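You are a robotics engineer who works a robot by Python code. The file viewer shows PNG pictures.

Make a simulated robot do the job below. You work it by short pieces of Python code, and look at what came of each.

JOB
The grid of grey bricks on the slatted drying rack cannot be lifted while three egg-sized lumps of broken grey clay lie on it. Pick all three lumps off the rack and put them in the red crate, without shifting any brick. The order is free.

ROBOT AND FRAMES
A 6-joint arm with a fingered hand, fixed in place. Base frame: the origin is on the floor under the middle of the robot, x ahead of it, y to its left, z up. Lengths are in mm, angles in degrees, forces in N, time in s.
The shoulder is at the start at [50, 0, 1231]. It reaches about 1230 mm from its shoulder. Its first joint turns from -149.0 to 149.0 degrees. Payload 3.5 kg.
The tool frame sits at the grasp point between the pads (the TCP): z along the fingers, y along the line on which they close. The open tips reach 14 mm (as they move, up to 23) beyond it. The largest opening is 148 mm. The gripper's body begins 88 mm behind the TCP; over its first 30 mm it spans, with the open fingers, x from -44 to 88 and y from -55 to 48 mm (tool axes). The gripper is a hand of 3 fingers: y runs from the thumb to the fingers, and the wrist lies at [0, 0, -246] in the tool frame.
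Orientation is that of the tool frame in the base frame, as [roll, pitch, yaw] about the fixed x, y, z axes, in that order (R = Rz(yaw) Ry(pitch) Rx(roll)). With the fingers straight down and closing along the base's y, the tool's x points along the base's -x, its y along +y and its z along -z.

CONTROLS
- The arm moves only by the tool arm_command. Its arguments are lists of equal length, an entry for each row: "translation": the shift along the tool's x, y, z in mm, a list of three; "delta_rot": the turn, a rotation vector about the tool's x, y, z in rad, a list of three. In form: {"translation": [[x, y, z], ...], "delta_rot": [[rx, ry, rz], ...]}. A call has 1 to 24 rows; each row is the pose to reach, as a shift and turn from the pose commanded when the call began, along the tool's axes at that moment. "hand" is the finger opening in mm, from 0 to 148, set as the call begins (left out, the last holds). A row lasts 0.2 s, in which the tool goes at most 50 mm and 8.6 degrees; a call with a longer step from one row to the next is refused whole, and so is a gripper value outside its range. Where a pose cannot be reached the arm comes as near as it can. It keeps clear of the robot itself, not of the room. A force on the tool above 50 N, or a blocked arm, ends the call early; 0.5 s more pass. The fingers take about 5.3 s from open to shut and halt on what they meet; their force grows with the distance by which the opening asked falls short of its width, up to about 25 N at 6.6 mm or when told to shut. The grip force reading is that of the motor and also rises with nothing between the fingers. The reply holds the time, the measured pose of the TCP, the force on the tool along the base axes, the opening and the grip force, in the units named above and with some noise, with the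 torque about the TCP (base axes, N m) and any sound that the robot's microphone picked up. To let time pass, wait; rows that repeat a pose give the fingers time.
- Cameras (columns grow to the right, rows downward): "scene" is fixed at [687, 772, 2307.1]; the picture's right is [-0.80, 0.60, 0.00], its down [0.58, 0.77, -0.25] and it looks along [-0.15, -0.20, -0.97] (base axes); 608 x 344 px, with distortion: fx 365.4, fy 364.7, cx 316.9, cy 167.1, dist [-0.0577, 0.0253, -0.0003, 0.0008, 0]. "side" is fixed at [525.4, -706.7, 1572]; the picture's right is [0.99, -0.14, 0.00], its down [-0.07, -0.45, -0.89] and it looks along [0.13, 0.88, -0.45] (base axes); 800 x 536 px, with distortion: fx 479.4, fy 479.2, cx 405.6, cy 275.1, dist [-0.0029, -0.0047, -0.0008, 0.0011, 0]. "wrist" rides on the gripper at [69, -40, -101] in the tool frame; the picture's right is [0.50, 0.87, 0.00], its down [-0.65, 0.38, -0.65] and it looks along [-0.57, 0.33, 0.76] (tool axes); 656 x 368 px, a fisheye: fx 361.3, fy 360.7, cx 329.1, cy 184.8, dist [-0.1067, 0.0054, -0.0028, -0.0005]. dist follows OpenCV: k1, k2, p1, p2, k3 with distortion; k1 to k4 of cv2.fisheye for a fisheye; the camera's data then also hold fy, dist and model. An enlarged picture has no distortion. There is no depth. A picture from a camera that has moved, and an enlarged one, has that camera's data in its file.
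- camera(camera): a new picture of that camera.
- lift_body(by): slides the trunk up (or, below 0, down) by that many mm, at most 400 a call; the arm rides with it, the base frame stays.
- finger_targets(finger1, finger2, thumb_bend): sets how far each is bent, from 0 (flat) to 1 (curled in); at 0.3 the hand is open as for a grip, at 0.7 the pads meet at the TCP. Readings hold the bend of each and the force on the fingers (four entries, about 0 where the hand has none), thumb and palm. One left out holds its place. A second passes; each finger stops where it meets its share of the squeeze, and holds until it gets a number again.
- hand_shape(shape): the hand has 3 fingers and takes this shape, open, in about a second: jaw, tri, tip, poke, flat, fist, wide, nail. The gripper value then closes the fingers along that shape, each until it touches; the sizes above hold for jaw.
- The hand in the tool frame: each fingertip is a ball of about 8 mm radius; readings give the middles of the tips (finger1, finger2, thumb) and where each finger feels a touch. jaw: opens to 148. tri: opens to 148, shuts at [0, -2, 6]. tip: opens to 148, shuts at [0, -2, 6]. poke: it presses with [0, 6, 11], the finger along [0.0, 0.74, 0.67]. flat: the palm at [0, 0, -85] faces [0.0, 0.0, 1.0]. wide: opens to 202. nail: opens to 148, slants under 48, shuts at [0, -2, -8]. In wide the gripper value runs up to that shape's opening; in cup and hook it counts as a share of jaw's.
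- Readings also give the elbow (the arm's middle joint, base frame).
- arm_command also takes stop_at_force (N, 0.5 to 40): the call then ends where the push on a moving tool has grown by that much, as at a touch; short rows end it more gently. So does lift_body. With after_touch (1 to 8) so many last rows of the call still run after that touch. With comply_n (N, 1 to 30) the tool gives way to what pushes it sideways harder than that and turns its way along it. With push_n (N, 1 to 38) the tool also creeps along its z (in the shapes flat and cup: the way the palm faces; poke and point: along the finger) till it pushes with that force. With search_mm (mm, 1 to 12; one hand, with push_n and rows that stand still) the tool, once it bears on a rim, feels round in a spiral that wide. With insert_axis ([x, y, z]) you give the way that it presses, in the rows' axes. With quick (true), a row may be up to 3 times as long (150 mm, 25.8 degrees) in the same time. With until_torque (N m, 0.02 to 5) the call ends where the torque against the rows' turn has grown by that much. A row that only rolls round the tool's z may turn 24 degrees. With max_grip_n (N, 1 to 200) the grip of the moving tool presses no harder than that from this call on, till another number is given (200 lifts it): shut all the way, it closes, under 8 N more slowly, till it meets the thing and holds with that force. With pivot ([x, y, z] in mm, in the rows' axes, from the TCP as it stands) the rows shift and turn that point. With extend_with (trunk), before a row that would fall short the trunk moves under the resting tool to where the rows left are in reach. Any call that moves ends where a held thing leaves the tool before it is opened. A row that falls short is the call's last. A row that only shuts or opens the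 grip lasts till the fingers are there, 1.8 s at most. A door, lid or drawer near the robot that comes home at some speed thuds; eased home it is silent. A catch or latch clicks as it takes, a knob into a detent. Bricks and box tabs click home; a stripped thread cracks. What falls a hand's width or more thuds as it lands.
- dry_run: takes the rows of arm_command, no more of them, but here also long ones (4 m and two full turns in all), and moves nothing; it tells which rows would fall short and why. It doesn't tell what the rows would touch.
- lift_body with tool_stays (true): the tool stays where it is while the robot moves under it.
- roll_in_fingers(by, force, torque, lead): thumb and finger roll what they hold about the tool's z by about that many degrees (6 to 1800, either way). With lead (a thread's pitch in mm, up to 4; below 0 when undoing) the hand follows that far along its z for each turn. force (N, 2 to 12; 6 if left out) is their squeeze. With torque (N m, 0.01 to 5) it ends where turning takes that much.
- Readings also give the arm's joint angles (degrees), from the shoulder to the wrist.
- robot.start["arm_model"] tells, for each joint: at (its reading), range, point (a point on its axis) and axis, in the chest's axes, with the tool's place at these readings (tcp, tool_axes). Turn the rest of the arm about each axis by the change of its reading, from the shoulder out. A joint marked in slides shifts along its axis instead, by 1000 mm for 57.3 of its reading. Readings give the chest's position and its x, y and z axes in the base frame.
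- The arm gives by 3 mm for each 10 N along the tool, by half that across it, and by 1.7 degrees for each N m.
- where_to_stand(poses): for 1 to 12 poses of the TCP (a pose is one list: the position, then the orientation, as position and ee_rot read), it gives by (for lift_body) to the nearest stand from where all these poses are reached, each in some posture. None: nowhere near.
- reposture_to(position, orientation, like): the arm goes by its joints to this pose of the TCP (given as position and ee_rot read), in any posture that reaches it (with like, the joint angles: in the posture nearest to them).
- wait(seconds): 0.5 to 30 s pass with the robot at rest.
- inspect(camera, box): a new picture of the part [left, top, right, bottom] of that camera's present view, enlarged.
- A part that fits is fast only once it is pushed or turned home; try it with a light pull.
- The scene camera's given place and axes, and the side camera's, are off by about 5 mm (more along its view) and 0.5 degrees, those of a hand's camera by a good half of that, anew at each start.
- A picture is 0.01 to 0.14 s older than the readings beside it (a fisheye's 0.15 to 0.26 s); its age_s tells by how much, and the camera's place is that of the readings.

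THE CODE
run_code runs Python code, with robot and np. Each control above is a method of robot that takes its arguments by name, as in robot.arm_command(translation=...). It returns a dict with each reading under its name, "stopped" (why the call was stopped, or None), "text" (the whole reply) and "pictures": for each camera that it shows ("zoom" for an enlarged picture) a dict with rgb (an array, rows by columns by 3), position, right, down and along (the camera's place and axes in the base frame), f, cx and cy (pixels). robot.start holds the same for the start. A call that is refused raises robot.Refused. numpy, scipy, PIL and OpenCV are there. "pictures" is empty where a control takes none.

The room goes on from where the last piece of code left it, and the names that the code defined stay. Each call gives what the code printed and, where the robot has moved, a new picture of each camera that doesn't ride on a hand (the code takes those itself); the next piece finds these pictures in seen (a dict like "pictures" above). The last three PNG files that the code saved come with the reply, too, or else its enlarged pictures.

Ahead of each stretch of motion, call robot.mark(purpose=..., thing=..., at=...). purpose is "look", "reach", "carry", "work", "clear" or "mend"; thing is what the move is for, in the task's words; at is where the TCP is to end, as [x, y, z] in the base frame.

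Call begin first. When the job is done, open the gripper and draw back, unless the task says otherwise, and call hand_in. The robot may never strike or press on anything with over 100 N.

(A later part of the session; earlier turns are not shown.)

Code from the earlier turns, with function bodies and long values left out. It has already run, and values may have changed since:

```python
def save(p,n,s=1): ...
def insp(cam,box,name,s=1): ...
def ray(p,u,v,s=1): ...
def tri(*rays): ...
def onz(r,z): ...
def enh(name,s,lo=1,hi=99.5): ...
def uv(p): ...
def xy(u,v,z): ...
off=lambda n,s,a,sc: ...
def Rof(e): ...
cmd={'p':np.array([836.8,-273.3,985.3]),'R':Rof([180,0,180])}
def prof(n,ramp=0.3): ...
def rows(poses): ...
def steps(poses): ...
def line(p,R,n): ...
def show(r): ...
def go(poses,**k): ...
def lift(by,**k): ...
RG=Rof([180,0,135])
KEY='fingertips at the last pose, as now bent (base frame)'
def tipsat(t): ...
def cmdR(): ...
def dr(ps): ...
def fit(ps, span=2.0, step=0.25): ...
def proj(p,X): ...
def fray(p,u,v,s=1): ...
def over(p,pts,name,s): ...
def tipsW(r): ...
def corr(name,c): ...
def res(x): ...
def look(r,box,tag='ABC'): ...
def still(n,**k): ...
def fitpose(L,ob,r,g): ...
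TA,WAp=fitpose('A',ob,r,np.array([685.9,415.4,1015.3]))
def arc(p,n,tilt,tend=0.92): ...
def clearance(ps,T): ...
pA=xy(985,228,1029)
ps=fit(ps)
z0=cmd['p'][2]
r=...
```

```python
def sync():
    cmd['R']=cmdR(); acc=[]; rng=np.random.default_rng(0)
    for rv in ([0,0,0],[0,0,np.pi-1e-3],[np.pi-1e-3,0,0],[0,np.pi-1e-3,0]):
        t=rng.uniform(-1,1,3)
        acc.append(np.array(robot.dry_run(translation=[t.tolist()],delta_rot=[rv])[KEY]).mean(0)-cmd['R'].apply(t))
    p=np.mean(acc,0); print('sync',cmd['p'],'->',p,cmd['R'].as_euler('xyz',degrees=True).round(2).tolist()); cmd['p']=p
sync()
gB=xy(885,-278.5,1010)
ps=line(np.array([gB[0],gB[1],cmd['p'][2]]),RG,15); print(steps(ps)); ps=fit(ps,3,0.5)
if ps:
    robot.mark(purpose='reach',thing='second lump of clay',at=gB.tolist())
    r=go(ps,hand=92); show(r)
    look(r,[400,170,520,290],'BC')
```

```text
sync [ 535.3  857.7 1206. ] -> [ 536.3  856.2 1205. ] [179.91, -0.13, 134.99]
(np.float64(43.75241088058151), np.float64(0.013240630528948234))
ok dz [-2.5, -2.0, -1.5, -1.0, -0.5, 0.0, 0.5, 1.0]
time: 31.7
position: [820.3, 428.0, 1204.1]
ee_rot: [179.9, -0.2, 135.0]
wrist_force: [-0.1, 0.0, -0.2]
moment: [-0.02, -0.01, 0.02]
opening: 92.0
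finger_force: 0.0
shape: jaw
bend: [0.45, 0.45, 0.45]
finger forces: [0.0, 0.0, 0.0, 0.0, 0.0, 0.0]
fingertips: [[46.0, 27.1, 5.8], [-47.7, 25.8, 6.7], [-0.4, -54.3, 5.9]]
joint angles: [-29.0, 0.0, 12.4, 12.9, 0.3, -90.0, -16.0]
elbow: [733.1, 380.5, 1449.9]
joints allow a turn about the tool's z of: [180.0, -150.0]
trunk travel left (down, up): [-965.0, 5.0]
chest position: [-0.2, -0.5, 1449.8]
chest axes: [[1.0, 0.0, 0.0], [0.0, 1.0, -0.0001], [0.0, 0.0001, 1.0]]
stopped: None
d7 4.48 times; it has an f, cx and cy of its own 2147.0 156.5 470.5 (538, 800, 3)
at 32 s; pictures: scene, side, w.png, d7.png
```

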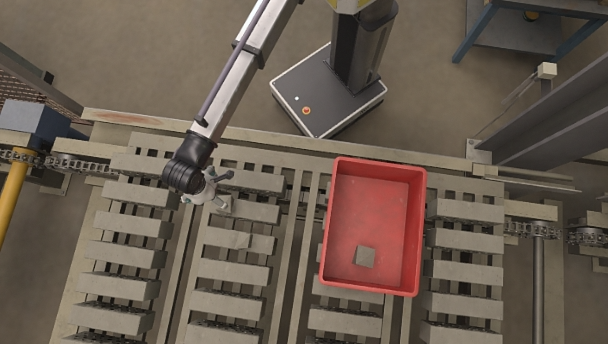

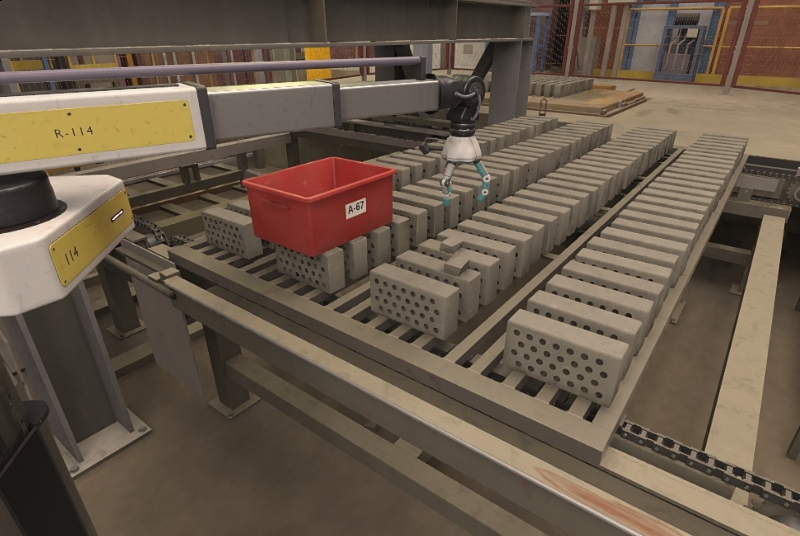

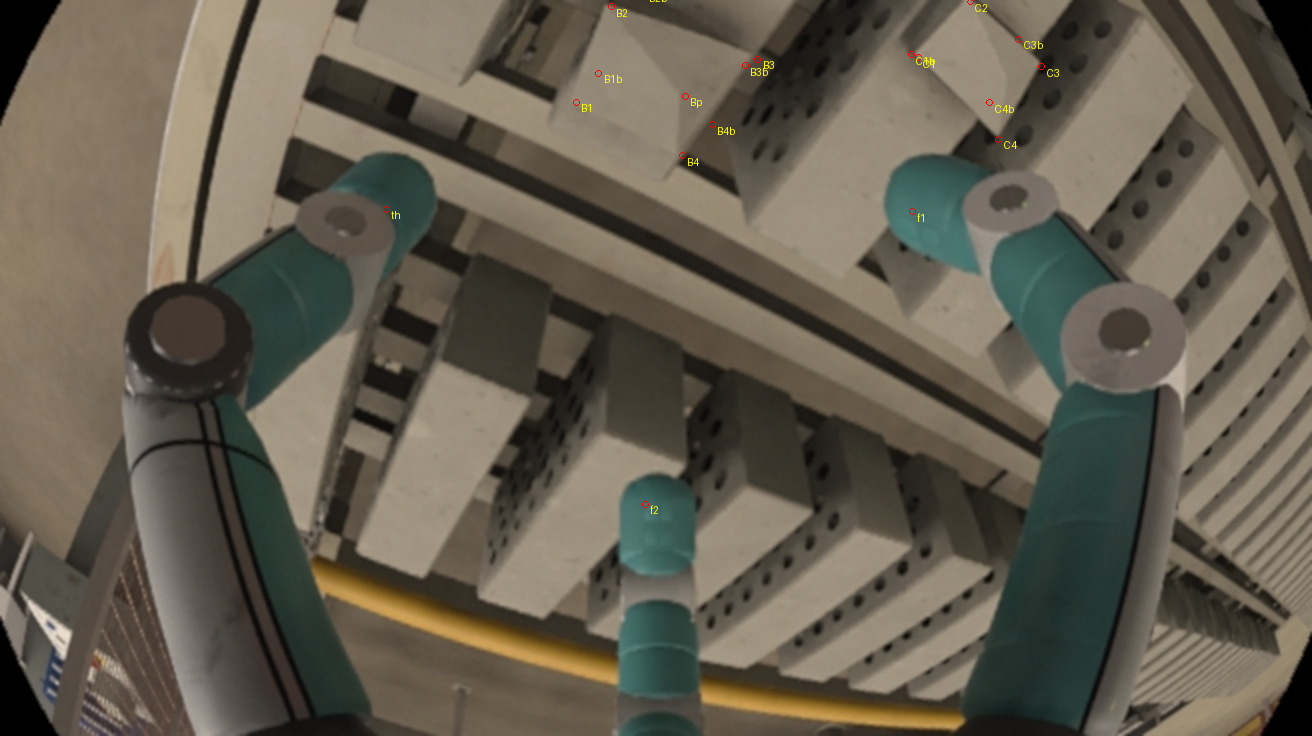

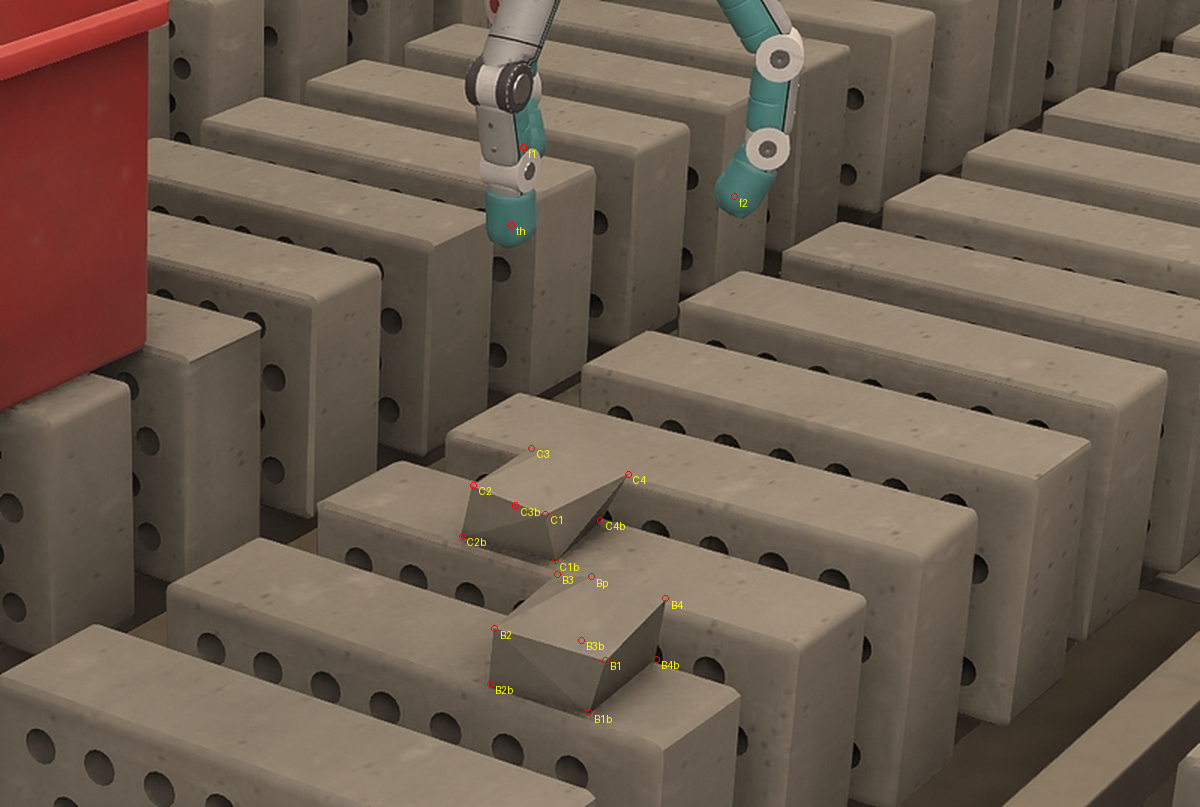

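```python
r=lift(1010.5-cmd['p'][2]); show(r); print(uv(np.array(r['position'])))
look(r,[405,220,515,294],'BC')
```

```text
time: 34.2
position: [820.7, 428.6, 1008.6]
ee_rot: [179.9, -0.2, 135.0]
wrist_force: [-0.6, 0.2, 0.1]
moment: [0.03, 0.02, 0.05]
opening: 92.0
finger_force: 0.1
shape: jaw
bend: [0.45, 0.45, 0.45]
finger forces: [0.1, 0.0, 0.1, 0.1, 0.0, 0.1]
fingertips: [[46.0, 27.1, 5.8], [-47.7, 25.8, 6.7], [-0.4, -54.3, 5.9]]
joint angles: [-29.0, 0.0, 12.4, 13.0, 0.2, -89.9, -16.0]
elbow: [735.5, 378.7, 1254.5]
trunk travel left (down, up): [-771.0, 199.0]
chest position: [-0.4, 0.5, 1256.2]
chest axes: [[1.0, 0.0, 0.0001], [0.0, 1.0, -0.0001], [-0.0001, 0.0001, 1.0]]
stopped: None
[ 883.4 -277.3 1008.6]
d7 7.26 times; it has an f, cx and cy of its own 3480.2 5.3 400.2 (538, 800, 3)
at 34 s; pictures: scene, side, w.png, d7.png
```

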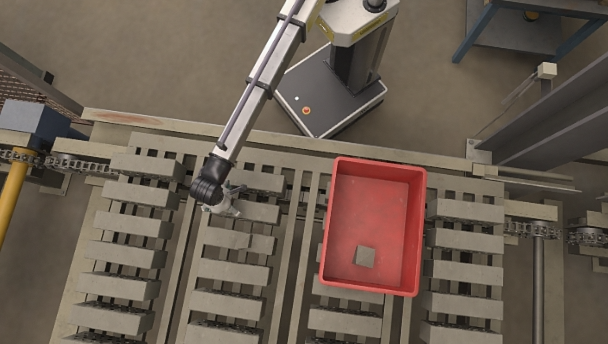

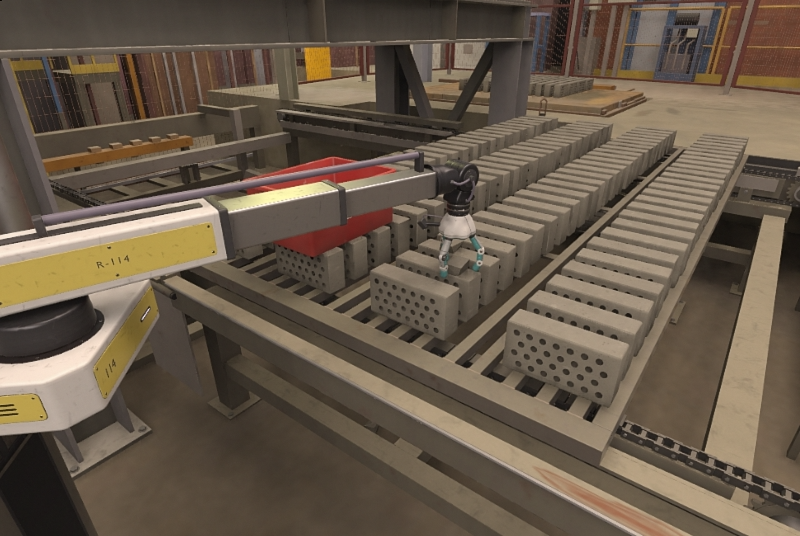

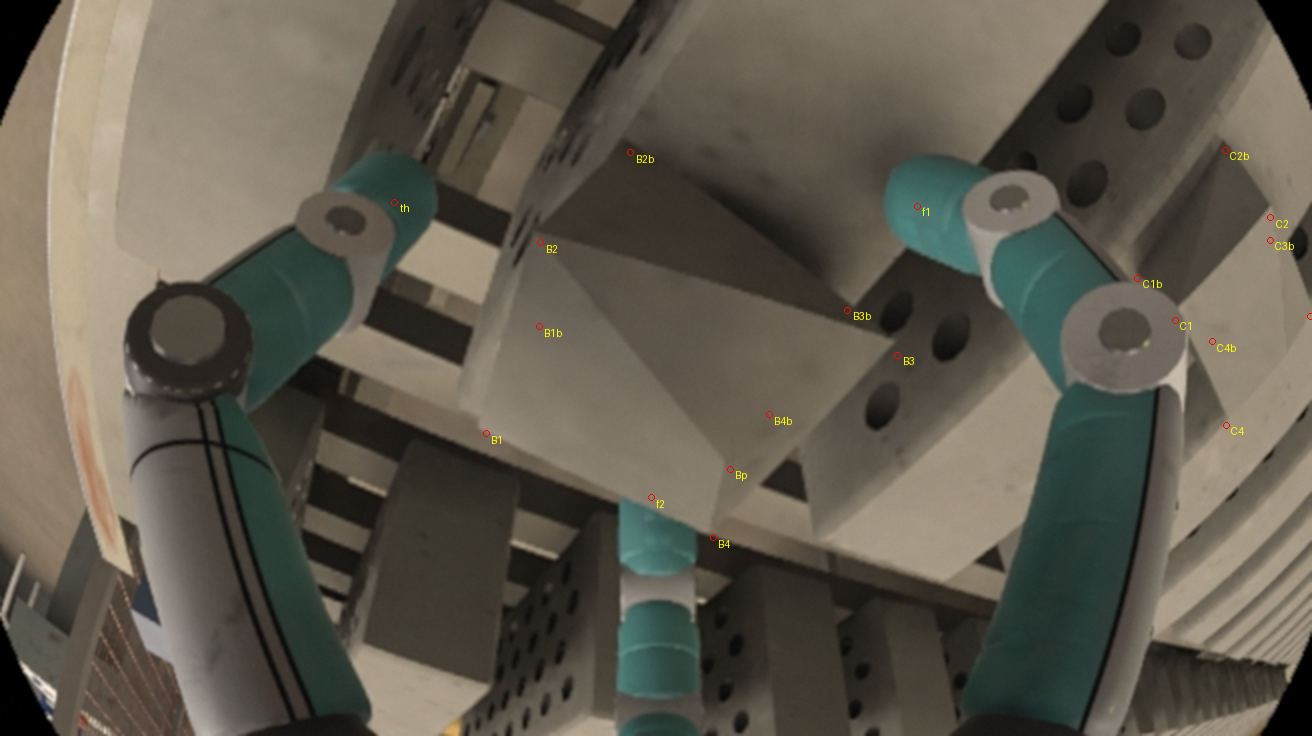

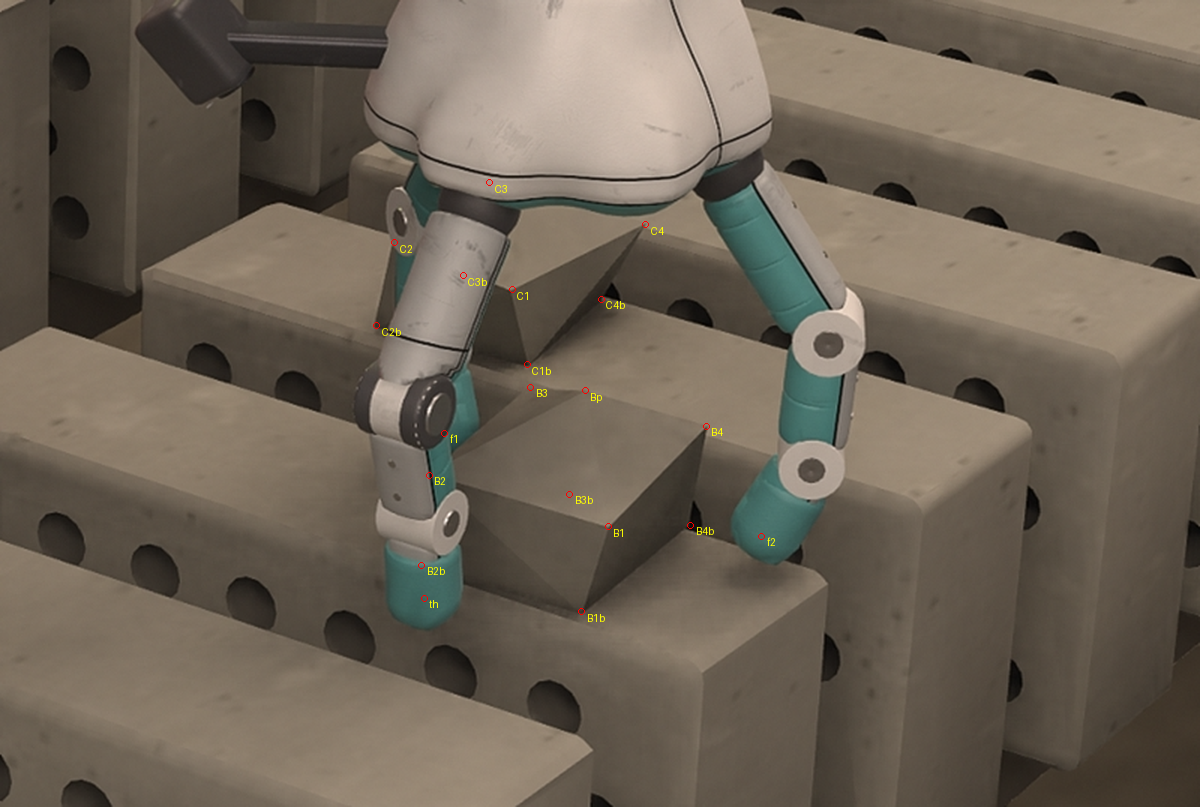

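```python
r=still(1,hand=38,max_grip_n=15); show(r)
look(r,[405,220,515,294],'BC')
```

```text
time: 35.9
position: [820.9, 428.9, 1008.7]
ee_rot: [179.9, -0.2, 135.0]
wrist_force: [0.5, -0.5, -0.8]
mean force: [0.01, 0.06, 0.31]
moment: [-0.01, 0.03, 0.04]
opening: 46.8
finger_force: 15.1
shape: jaw
bend: [0.58, 0.57, 0.58]
finger forces: [13.0, 13.1, 0.1, 0.1, 10.8, 0.0]
fingertips: [[27.8, 14.9, 5.5], [-28.2, 14.3, 6.4], [0.2, -28.1, 5.8]]
touch: [[23.2, 14.3, 4.0], [-24.4, 14.4, 3.8], [-0.4, -23.0, 1.8]]
joint angles: [-29.0, 0.0, 12.4, 13.0, 0.2, -90.0, -16.0]
elbow: [733.1, 377.3, 1254.5]
joints allow a turn about the tool's z of: [180.0, -150.0]
trunk travel left (down, up): [-771.0, 199.0]
chest position: [-0.1, 0.7, 1256.5]
chest axes: [[1.0, 0.0, -0.0002], [0.0, 1.0, -0.0002], [0.0002, 0.0002, 1.0]]
stopped: None
d7 7.26 times; it has an f, cx and cy of its own 3480.2 5.3 400.2 (538, 800, 3)
at 36 s; pictures: scene, side, w.png, d7.png
```

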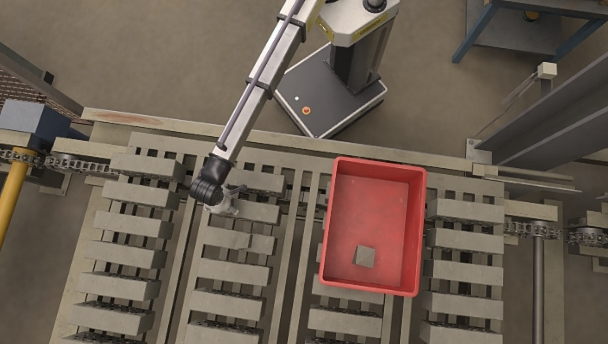

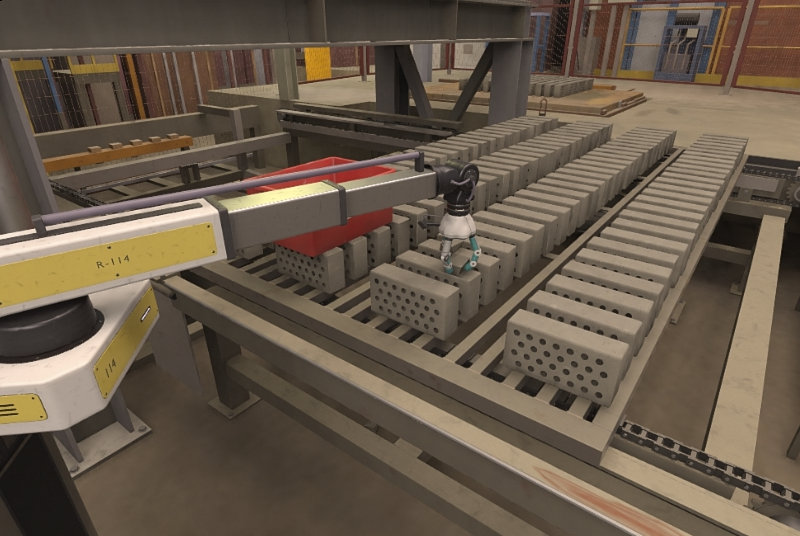

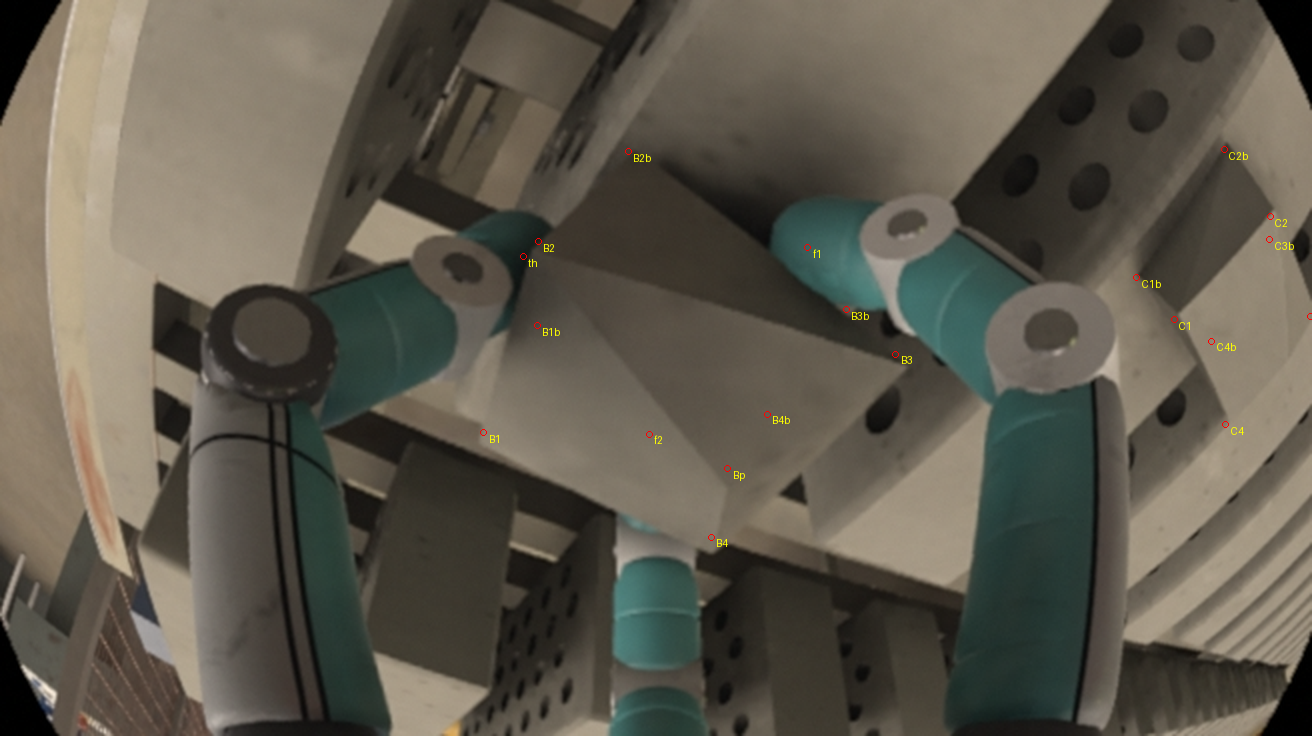

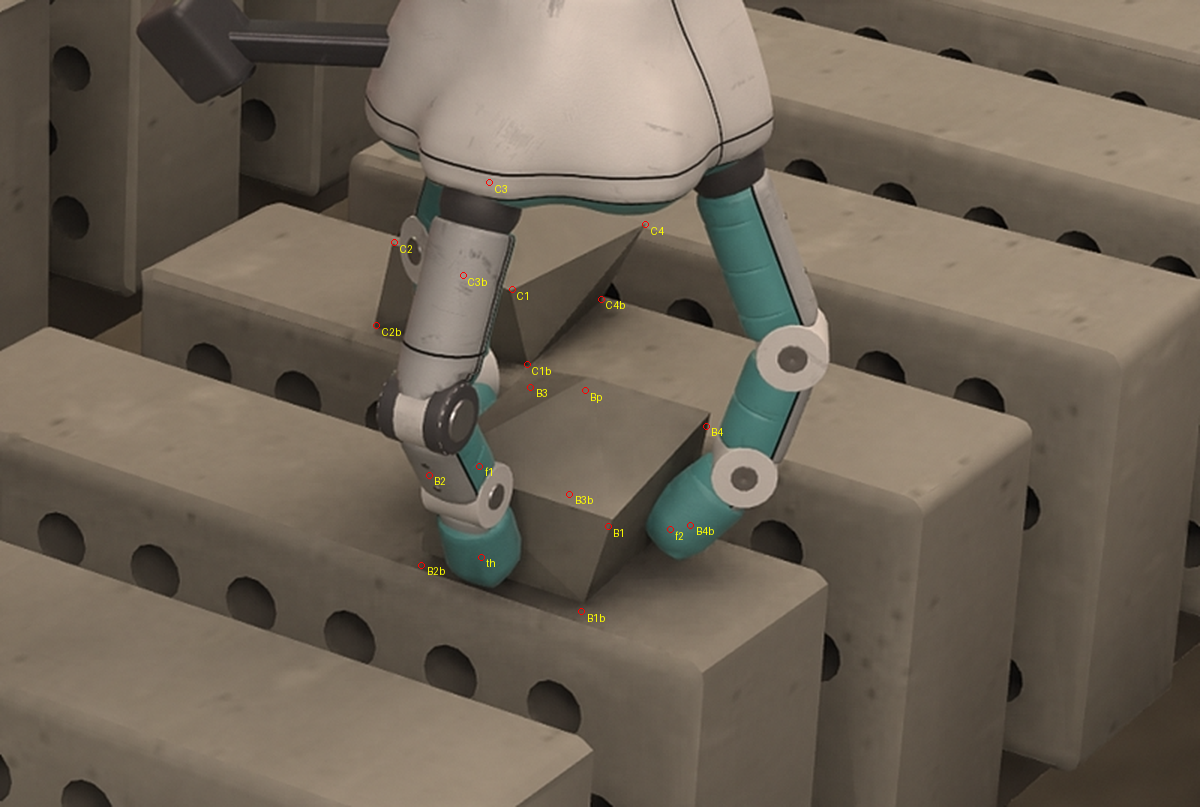

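```python
pB=xy(895,228,1014)
robot.mark(purpose='carry',thing='second lump of clay',at=pB.tolist())
r=lift(197); show(r)
look(r,[415,160,515,227],'k')
```

```text
time: 38.8
position: [821.1, 428.7, 1207.3]
ee_rot: [179.9, -0.2, 135.0]
wrist_force: [-0.1, -0.5, -2.0]
moment: [-0.02, 0.05, 0.03]
opening: 46.1
finger_force: 14.8
shape: jaw
bend: [0.57, 0.57, 0.58]
finger forces: [14.6, 14.8, 0.0, 0.1, 9.3, 0.0]
fingertips: [[27.7, 15.5, 5.2], [-28.4, 16.1, 5.6], [0.6, -26.4, 5.6]]
touch: [[22.8, 14.6, 4.2], [-23.6, 16.0, 4.0], [-0.6, -22.3, 2.9]]
joint angles: [-29.0, 0.0, 12.4, 13.0, 0.2, -90.0, -16.0]
elbow: [734.5, 379.5, 1454.8]
trunk travel left (down, up): [-968.0, 2.0]
chest position: [0.1, -0.1, 1453.2]
chest axes: [[1.0, 0.0, -0.0002], [0.0, 1.0, -0.0002], [0.0002, 0.0002, 1.0]]
stopped: None
d7 8.00 times; it has an f, cx and cy of its own 3836.1 -74.7 921.4 (538, 800, 3)
at 39 s; pictures: scene, side, w.png, d7.png
```

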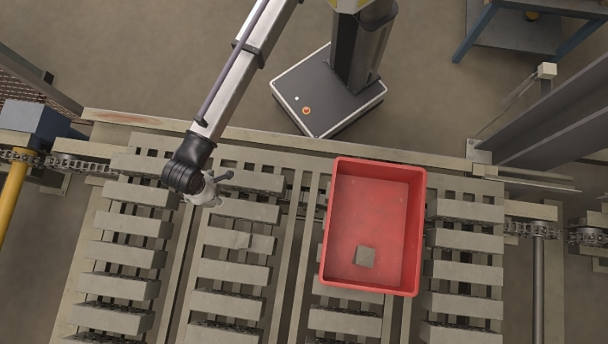

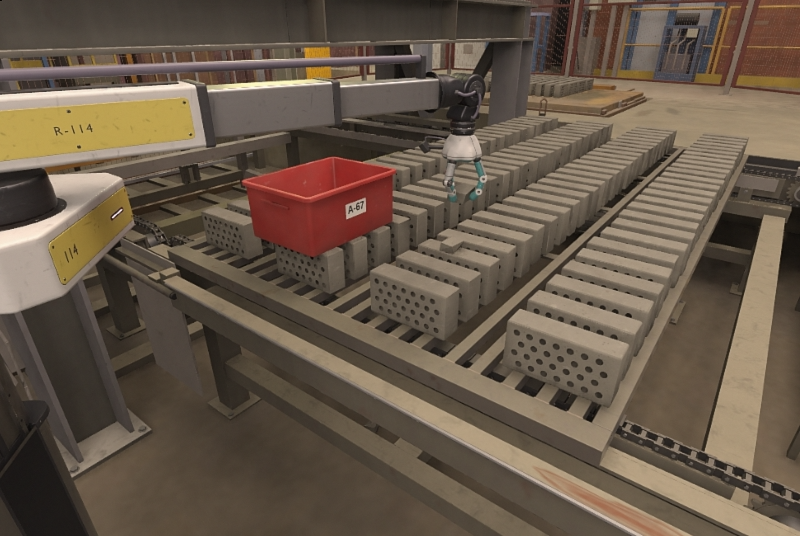

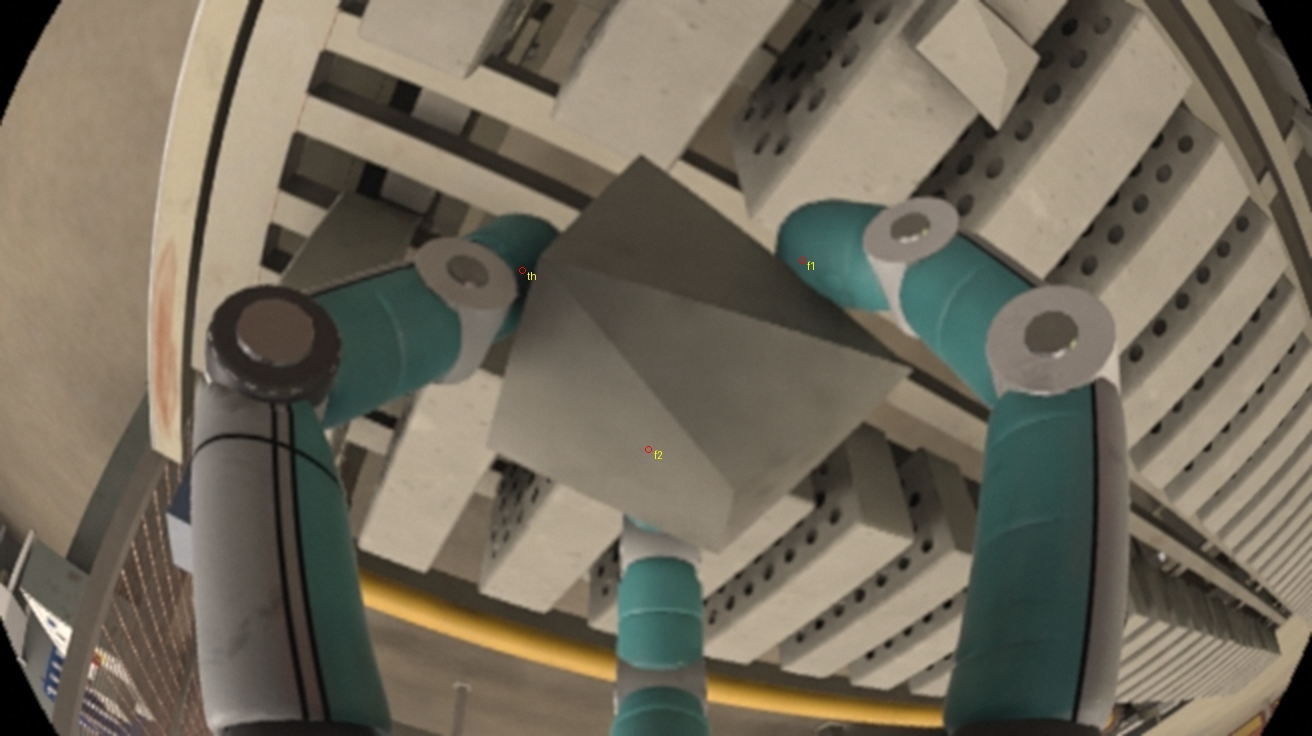

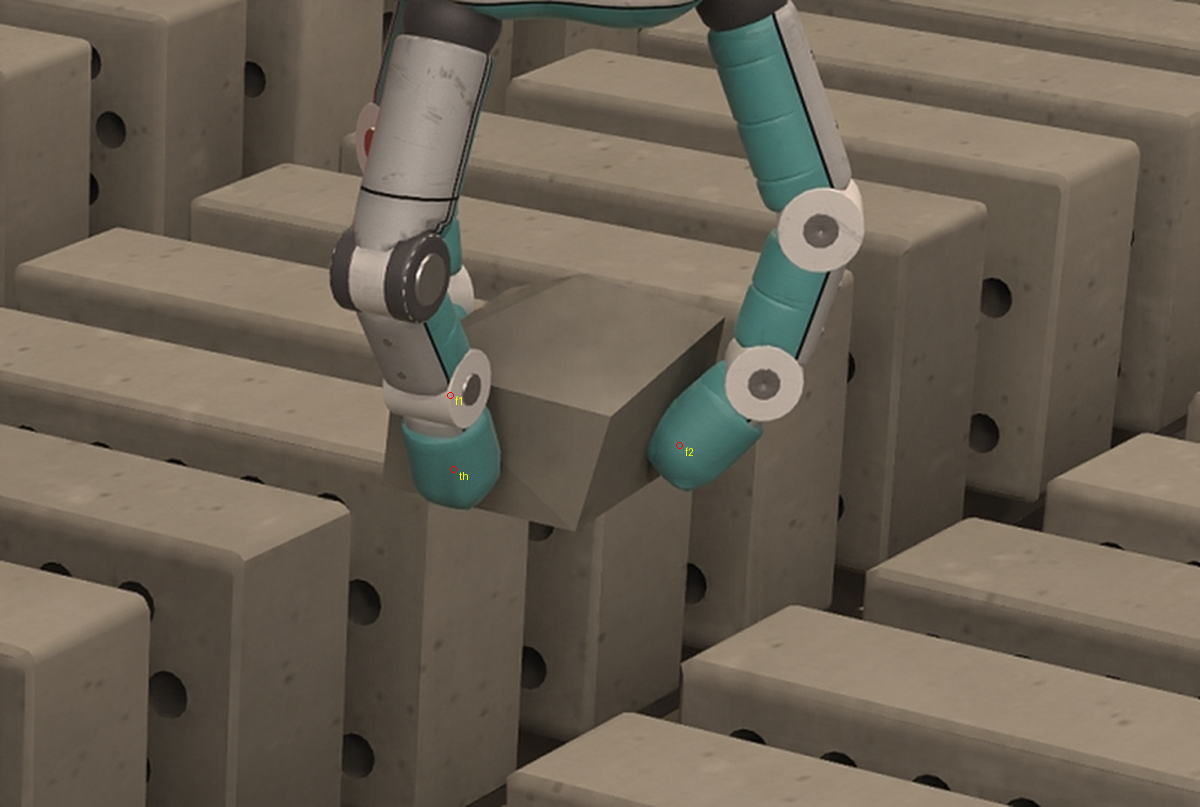

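```python
sync()
ps=line(np.array([pB[0],pB[1],cmd['p'][2]]),RG,16); print(steps(ps)); ps=fit(ps,3,0.5)
if ps:
    r=go(ps); print(r['position'],r['finger forces'],r['wrist_force'],r['stopped'])
    if r['stopped'] is None and np.linalg.norm(np.array(r['position'][:2])-pB[:2])<5 and min(r['finger forces'][:2])>5:
        cmd['p'][2]=1207
        r=lift(1023-1207); print(r['position'],r['wrist_force'],r['stopped'])
        if r['stopped'] is None:
            r=lift(-14,stop_at_force=2.5); show(r)
    look(r,[240,110,420,230],'k')
```

```text
sync [ 822.7  428.9 1207.5] -> [ 821.7  428.4 1208. ] [180.0, 0.0, 135.0]
(np.float64(40.36786967588441), np.float64(6.385670193241328e-15))
ok dz [-2.5, -2.0, -1.5, -1.0, -0.5, 0.0, 0.5, 1.0]
[471.5, 794.3, 1207.9] [15.9, 16.2, 0.0, 0.0, 6.9, 0.0] [-0.4, -0.5, -1.9] None
[471.9, 794.0, 1023.5] [-0.3, -1.0, -2.2] None
!! lift not at goal
time: 46.7
position: [471.0, 795.9, 1012.0]
ee_rot: [179.9, -0.1, 135.0]
wrist_force: [-0.5, -0.2, -1.5]
moment: [0.02, 0.02, 0.0]
opening: 44.5
finger_force: 14.8
shape: jaw
bend: [0.57, 0.57, 0.59]
finger forces: [16.1, 16.5, 0.1, 0.0, 5.4, 0.0]
fingertips: [[28.1, 17.5, 5.0], [-28.5, 17.3, 5.7], [0.0, -25.9, 4.8]]
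touch: [[23.2, 14.7, 3.9], [-22.6, 17.5, 3.8], [-0.1, -21.4, 3.4]]
joint angles: [-62.0, 0.0, 12.9, 13.4, 0.1, -89.9, 17.0]
elbow: [424.6, 706.0, 1257.1]
trunk travel left (down, up): [-772.0, 198.0]
chest position: [-0.7, 1.1, 1257.3]
chest axes: [[1.0, 0.0, -0.0001], [0.0, 1.0, -0.0003], [0.0001, 0.0003, 1.0]]
stopped: the force on the tool changed by as much as was asked; the commanded pose is now the measured one
stopped: the force on the tool changed by as much as was asked; the commanded pose is now the measured one
d7 4.44 times; it has an f, cx and cy of its own 2127.0 736.1 735.3 (538, 800, 3)
at 47 s; pictures: scene, side, w.png, d7.png
```

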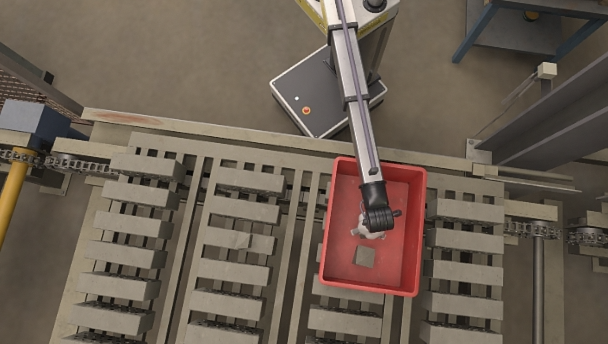

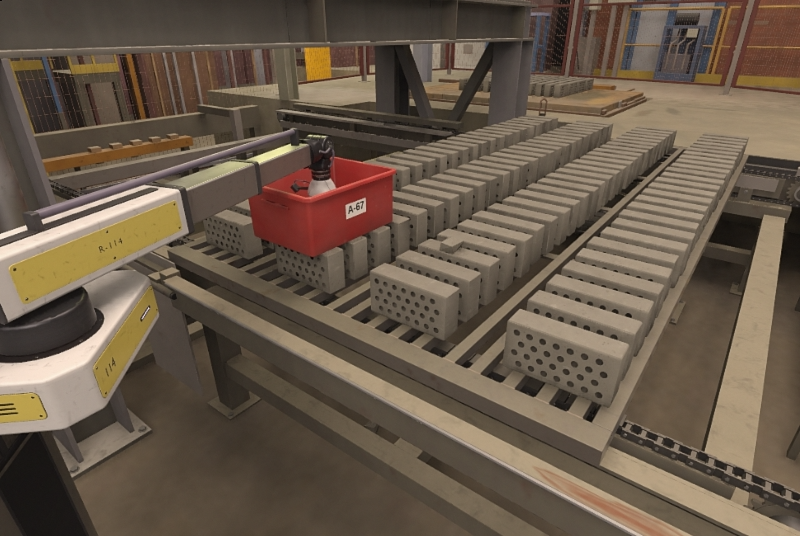

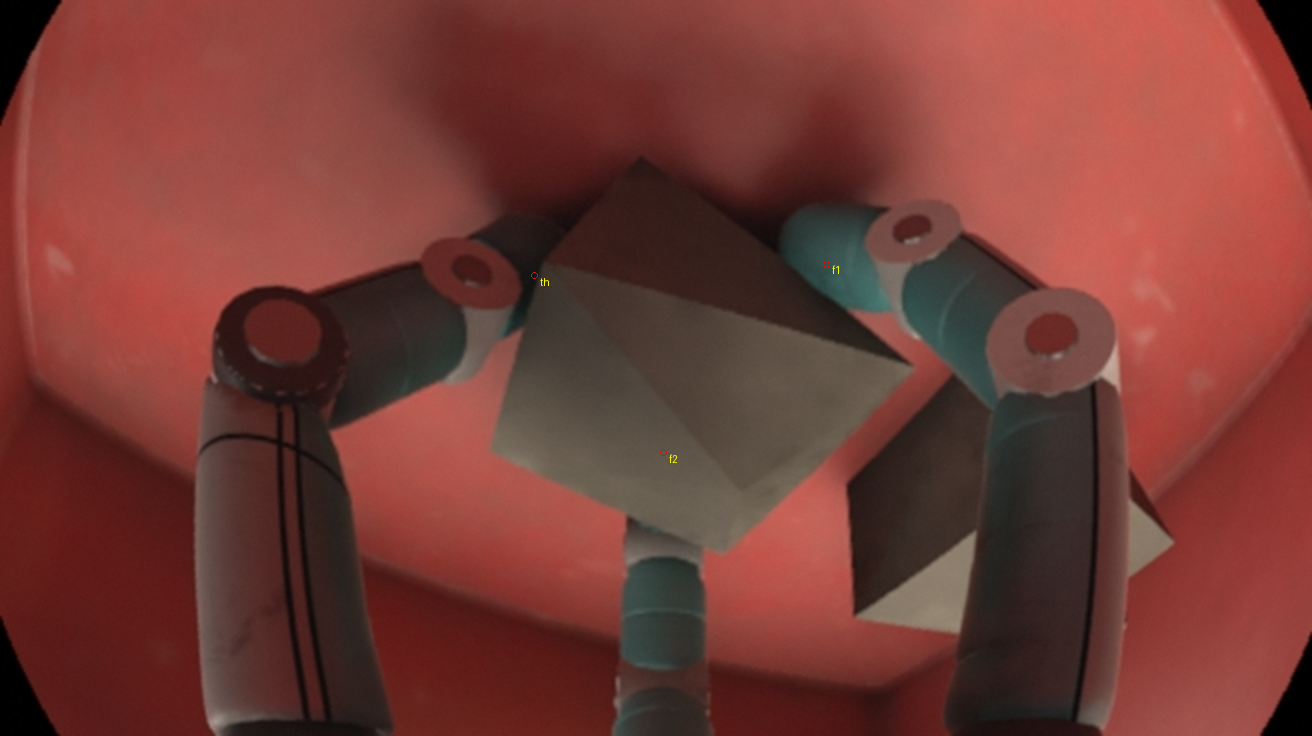

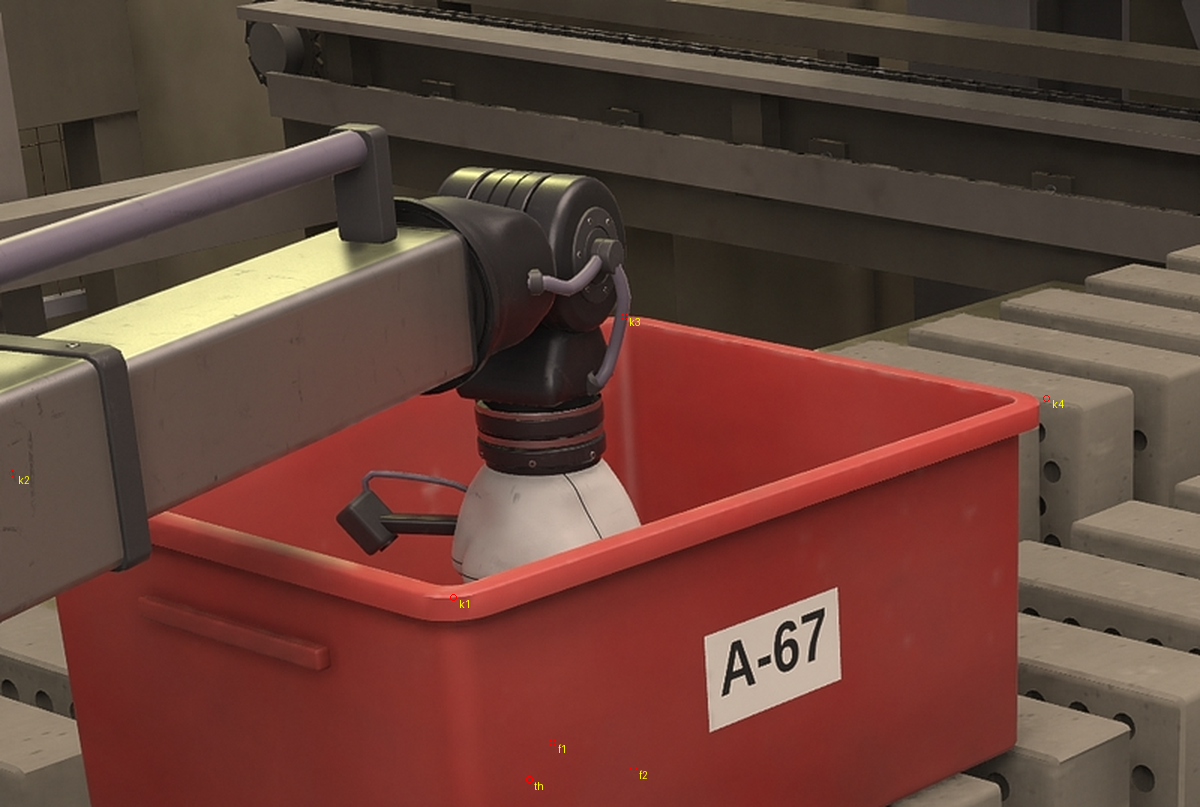

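```python
robot.mark(purpose='clear',thing='second lump of clay',at=[pB[0],pB[1],1207])
r=still(1,hand=88); print(r['opening'],r['finger forces'],r['fingertips'],r.get('sound'),r['time'])
gC=xy(1001.5,-190,1008)
if r['opening']>80:
    r=lift(r['trunk travel left (down, up)'][1]-2); print(r['position'],r['wrist_force'],r['stopped'])
    if r['stopped'] is None and r['position'][2]>1203:
        sync()
        ps=line(np.array([gC[0],gC[1],cmd['p'][2]]),RG,13); print(steps(ps)); ps=fit(ps,3,0.5)
        if ps:
            robot.mark(purpose='reach',thing='third lump of clay',at=gC.tolist())
            r=go(ps); show(r); print(uv(np.array(r['position'])))
            look(r,[390,150,510,270],'C')
```

```text
88.2 [0.0, 0.0, 0.1, 0.1, 0.0, 0.0] [[46.2, 25.4, 5.2], [-45.6, 25.9, 5.8], [0.0, -51.3, 6.2]] None 48.3
[471.5, 795.1, 1207.6] [0.1, 0.0, 0.0] None
sync [ 471.6  794.1 1208. ] -> [ 471.3  794.5 1207.2] [179.9, -0.15, 135.0]
(np.float64(42.34176087114049), np.float64(0.017139385308271932))
ok dz [-2.0, -1.5, -1.0, -0.5, 0.0, 0.5, 1.0, 1.5, 2.0]
time: 54.1
position: [843.1, 573.4, 1207.6]
ee_rot: [179.9, -0.2, 135.0]
wrist_force: [-0.2, 0.6, 0.7]
moment: [0.01, -0.01, 0.0]
opening: 88.2
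finger_force: 0.1
shape: jaw
bend: [0.46, 0.46, 0.46]
finger forces: [0.1, 0.0, 0.1, 0.1, 0.0, 0.0]
fingertips: [[44.3, 25.7, 6.2], [-45.6, 25.9, 5.8], [0.0, -51.3, 6.2]]
joint angles: [-35.8, 0.0, 15.2, 15.7, 0.2, -89.9, -9.2]
elbow: [761.2, 511.4, 1454.8]
joints allow a turn about the tool's z of: [180.0, -160.0]
trunk travel left (down, up): [-968.0, 2.0]
chest position: [-1.0, -0.3, 1453.5]
chest axes: [[1.0, 0.0, 0.0], [0.0, 1.0, -0.0002], [0.0, 0.0002, 1.0]]
stopped: None
[1001.6 -190.7 1207.6]
d7 4.48 times; it has an f, cx and cy of its own 2148.5 201.0 560.5 (538, 800, 3)
at 54 s; pictures: scene, side, w.png, d7.png
```

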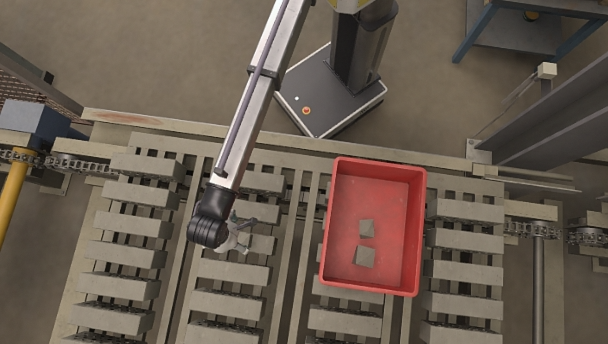

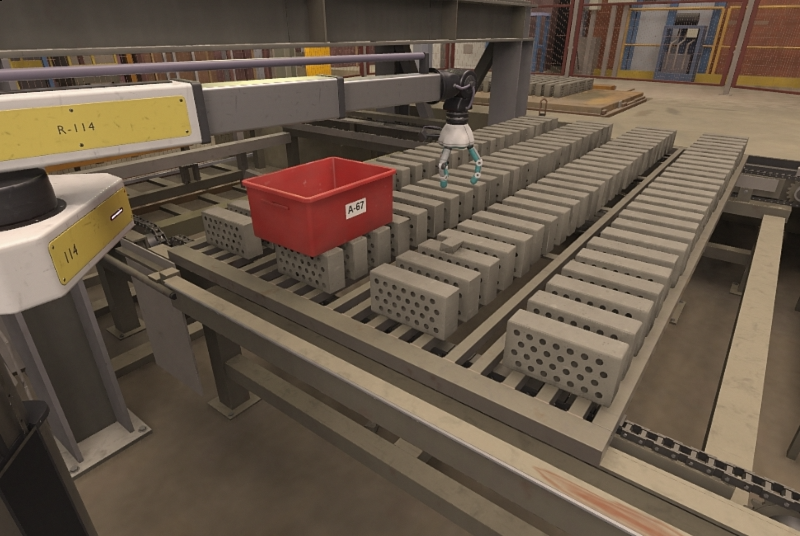

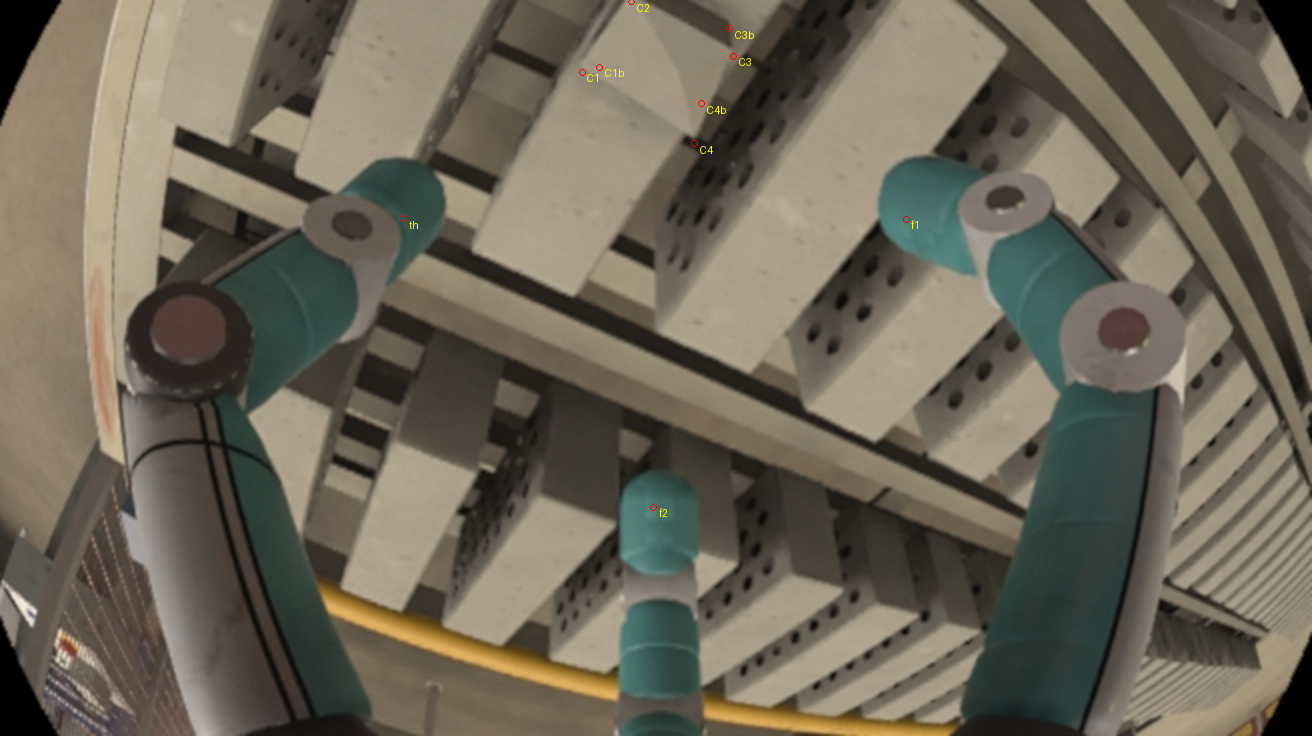

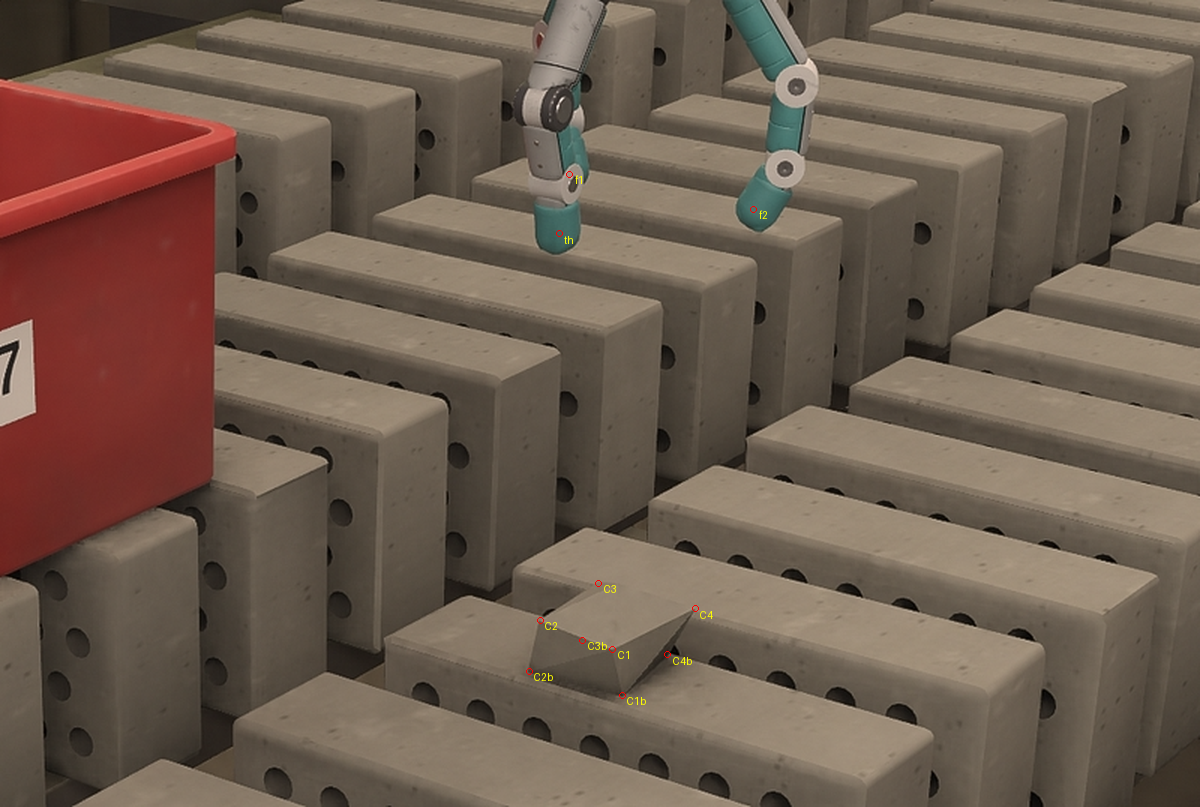

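```python
r=lift(-199); print(r['position'],r['wrist_force'],r['finger forces'],r['stopped'])
if r['stopped'] is None and max(r['finger forces'])<0.6:
    r=still(1,hand=39,max_grip_n=12); show(r)
look(r,[405,205,505,272],'C')
```

```text
[844.8, 574.8, 1006.5] [0.4, 0.3, -0.3] [0.1, 0.0, 0.1, 0.0, 0.0, 0.0] None
time: 58.4
position: [844.7, 573.8, 1008.2]
ee_rot: [179.9, -0.2, 135.0]
wrist_force: [-0.6, -0.2, -0.6]
mean force: [-0.27, 0.03, -0.11]
moment: [0.02, -0.03, 0.01]
opening: 50.6
finger_force: 11.8
shape: jaw
bend: [0.58, 0.58, 0.57]
finger forces: [7.7, 7.7, 0.0, 0.1, 6.3, 0.1]
fingertips: [[28.3, 15.2, 4.9], [-27.6, 15.2, 4.9], [0.0, -29.6, 3.3]]
touch: [[21.8, 15.7, 5.8], [-22.2, 14.1, 2.7], [-0.1, -24.0, 2.3]]
joint angles: [-35.8, 0.0, 15.2, 15.7, 0.2, -89.9, -9.2]
elbow: [763.0, 516.9, 1254.7]
joints allow a turn about the tool's z of: [180.0, -160.0]
trunk travel left (down, up): [-769.0, 201.0]
chest position: [-0.5, 1.1, 1253.5]
chest axes: [[1.0, 0.0, -0.0001], [0.0, 1.0, -0.0002], [0.0001, 0.0002, 1.0]]
stopped: None
d7 8.01 times; it has an f, cx and cy of its own 3839.2 4.5 561.6 (538, 800, 3)
at 58 s; pictures: scene, side, w.png, d7.png
```

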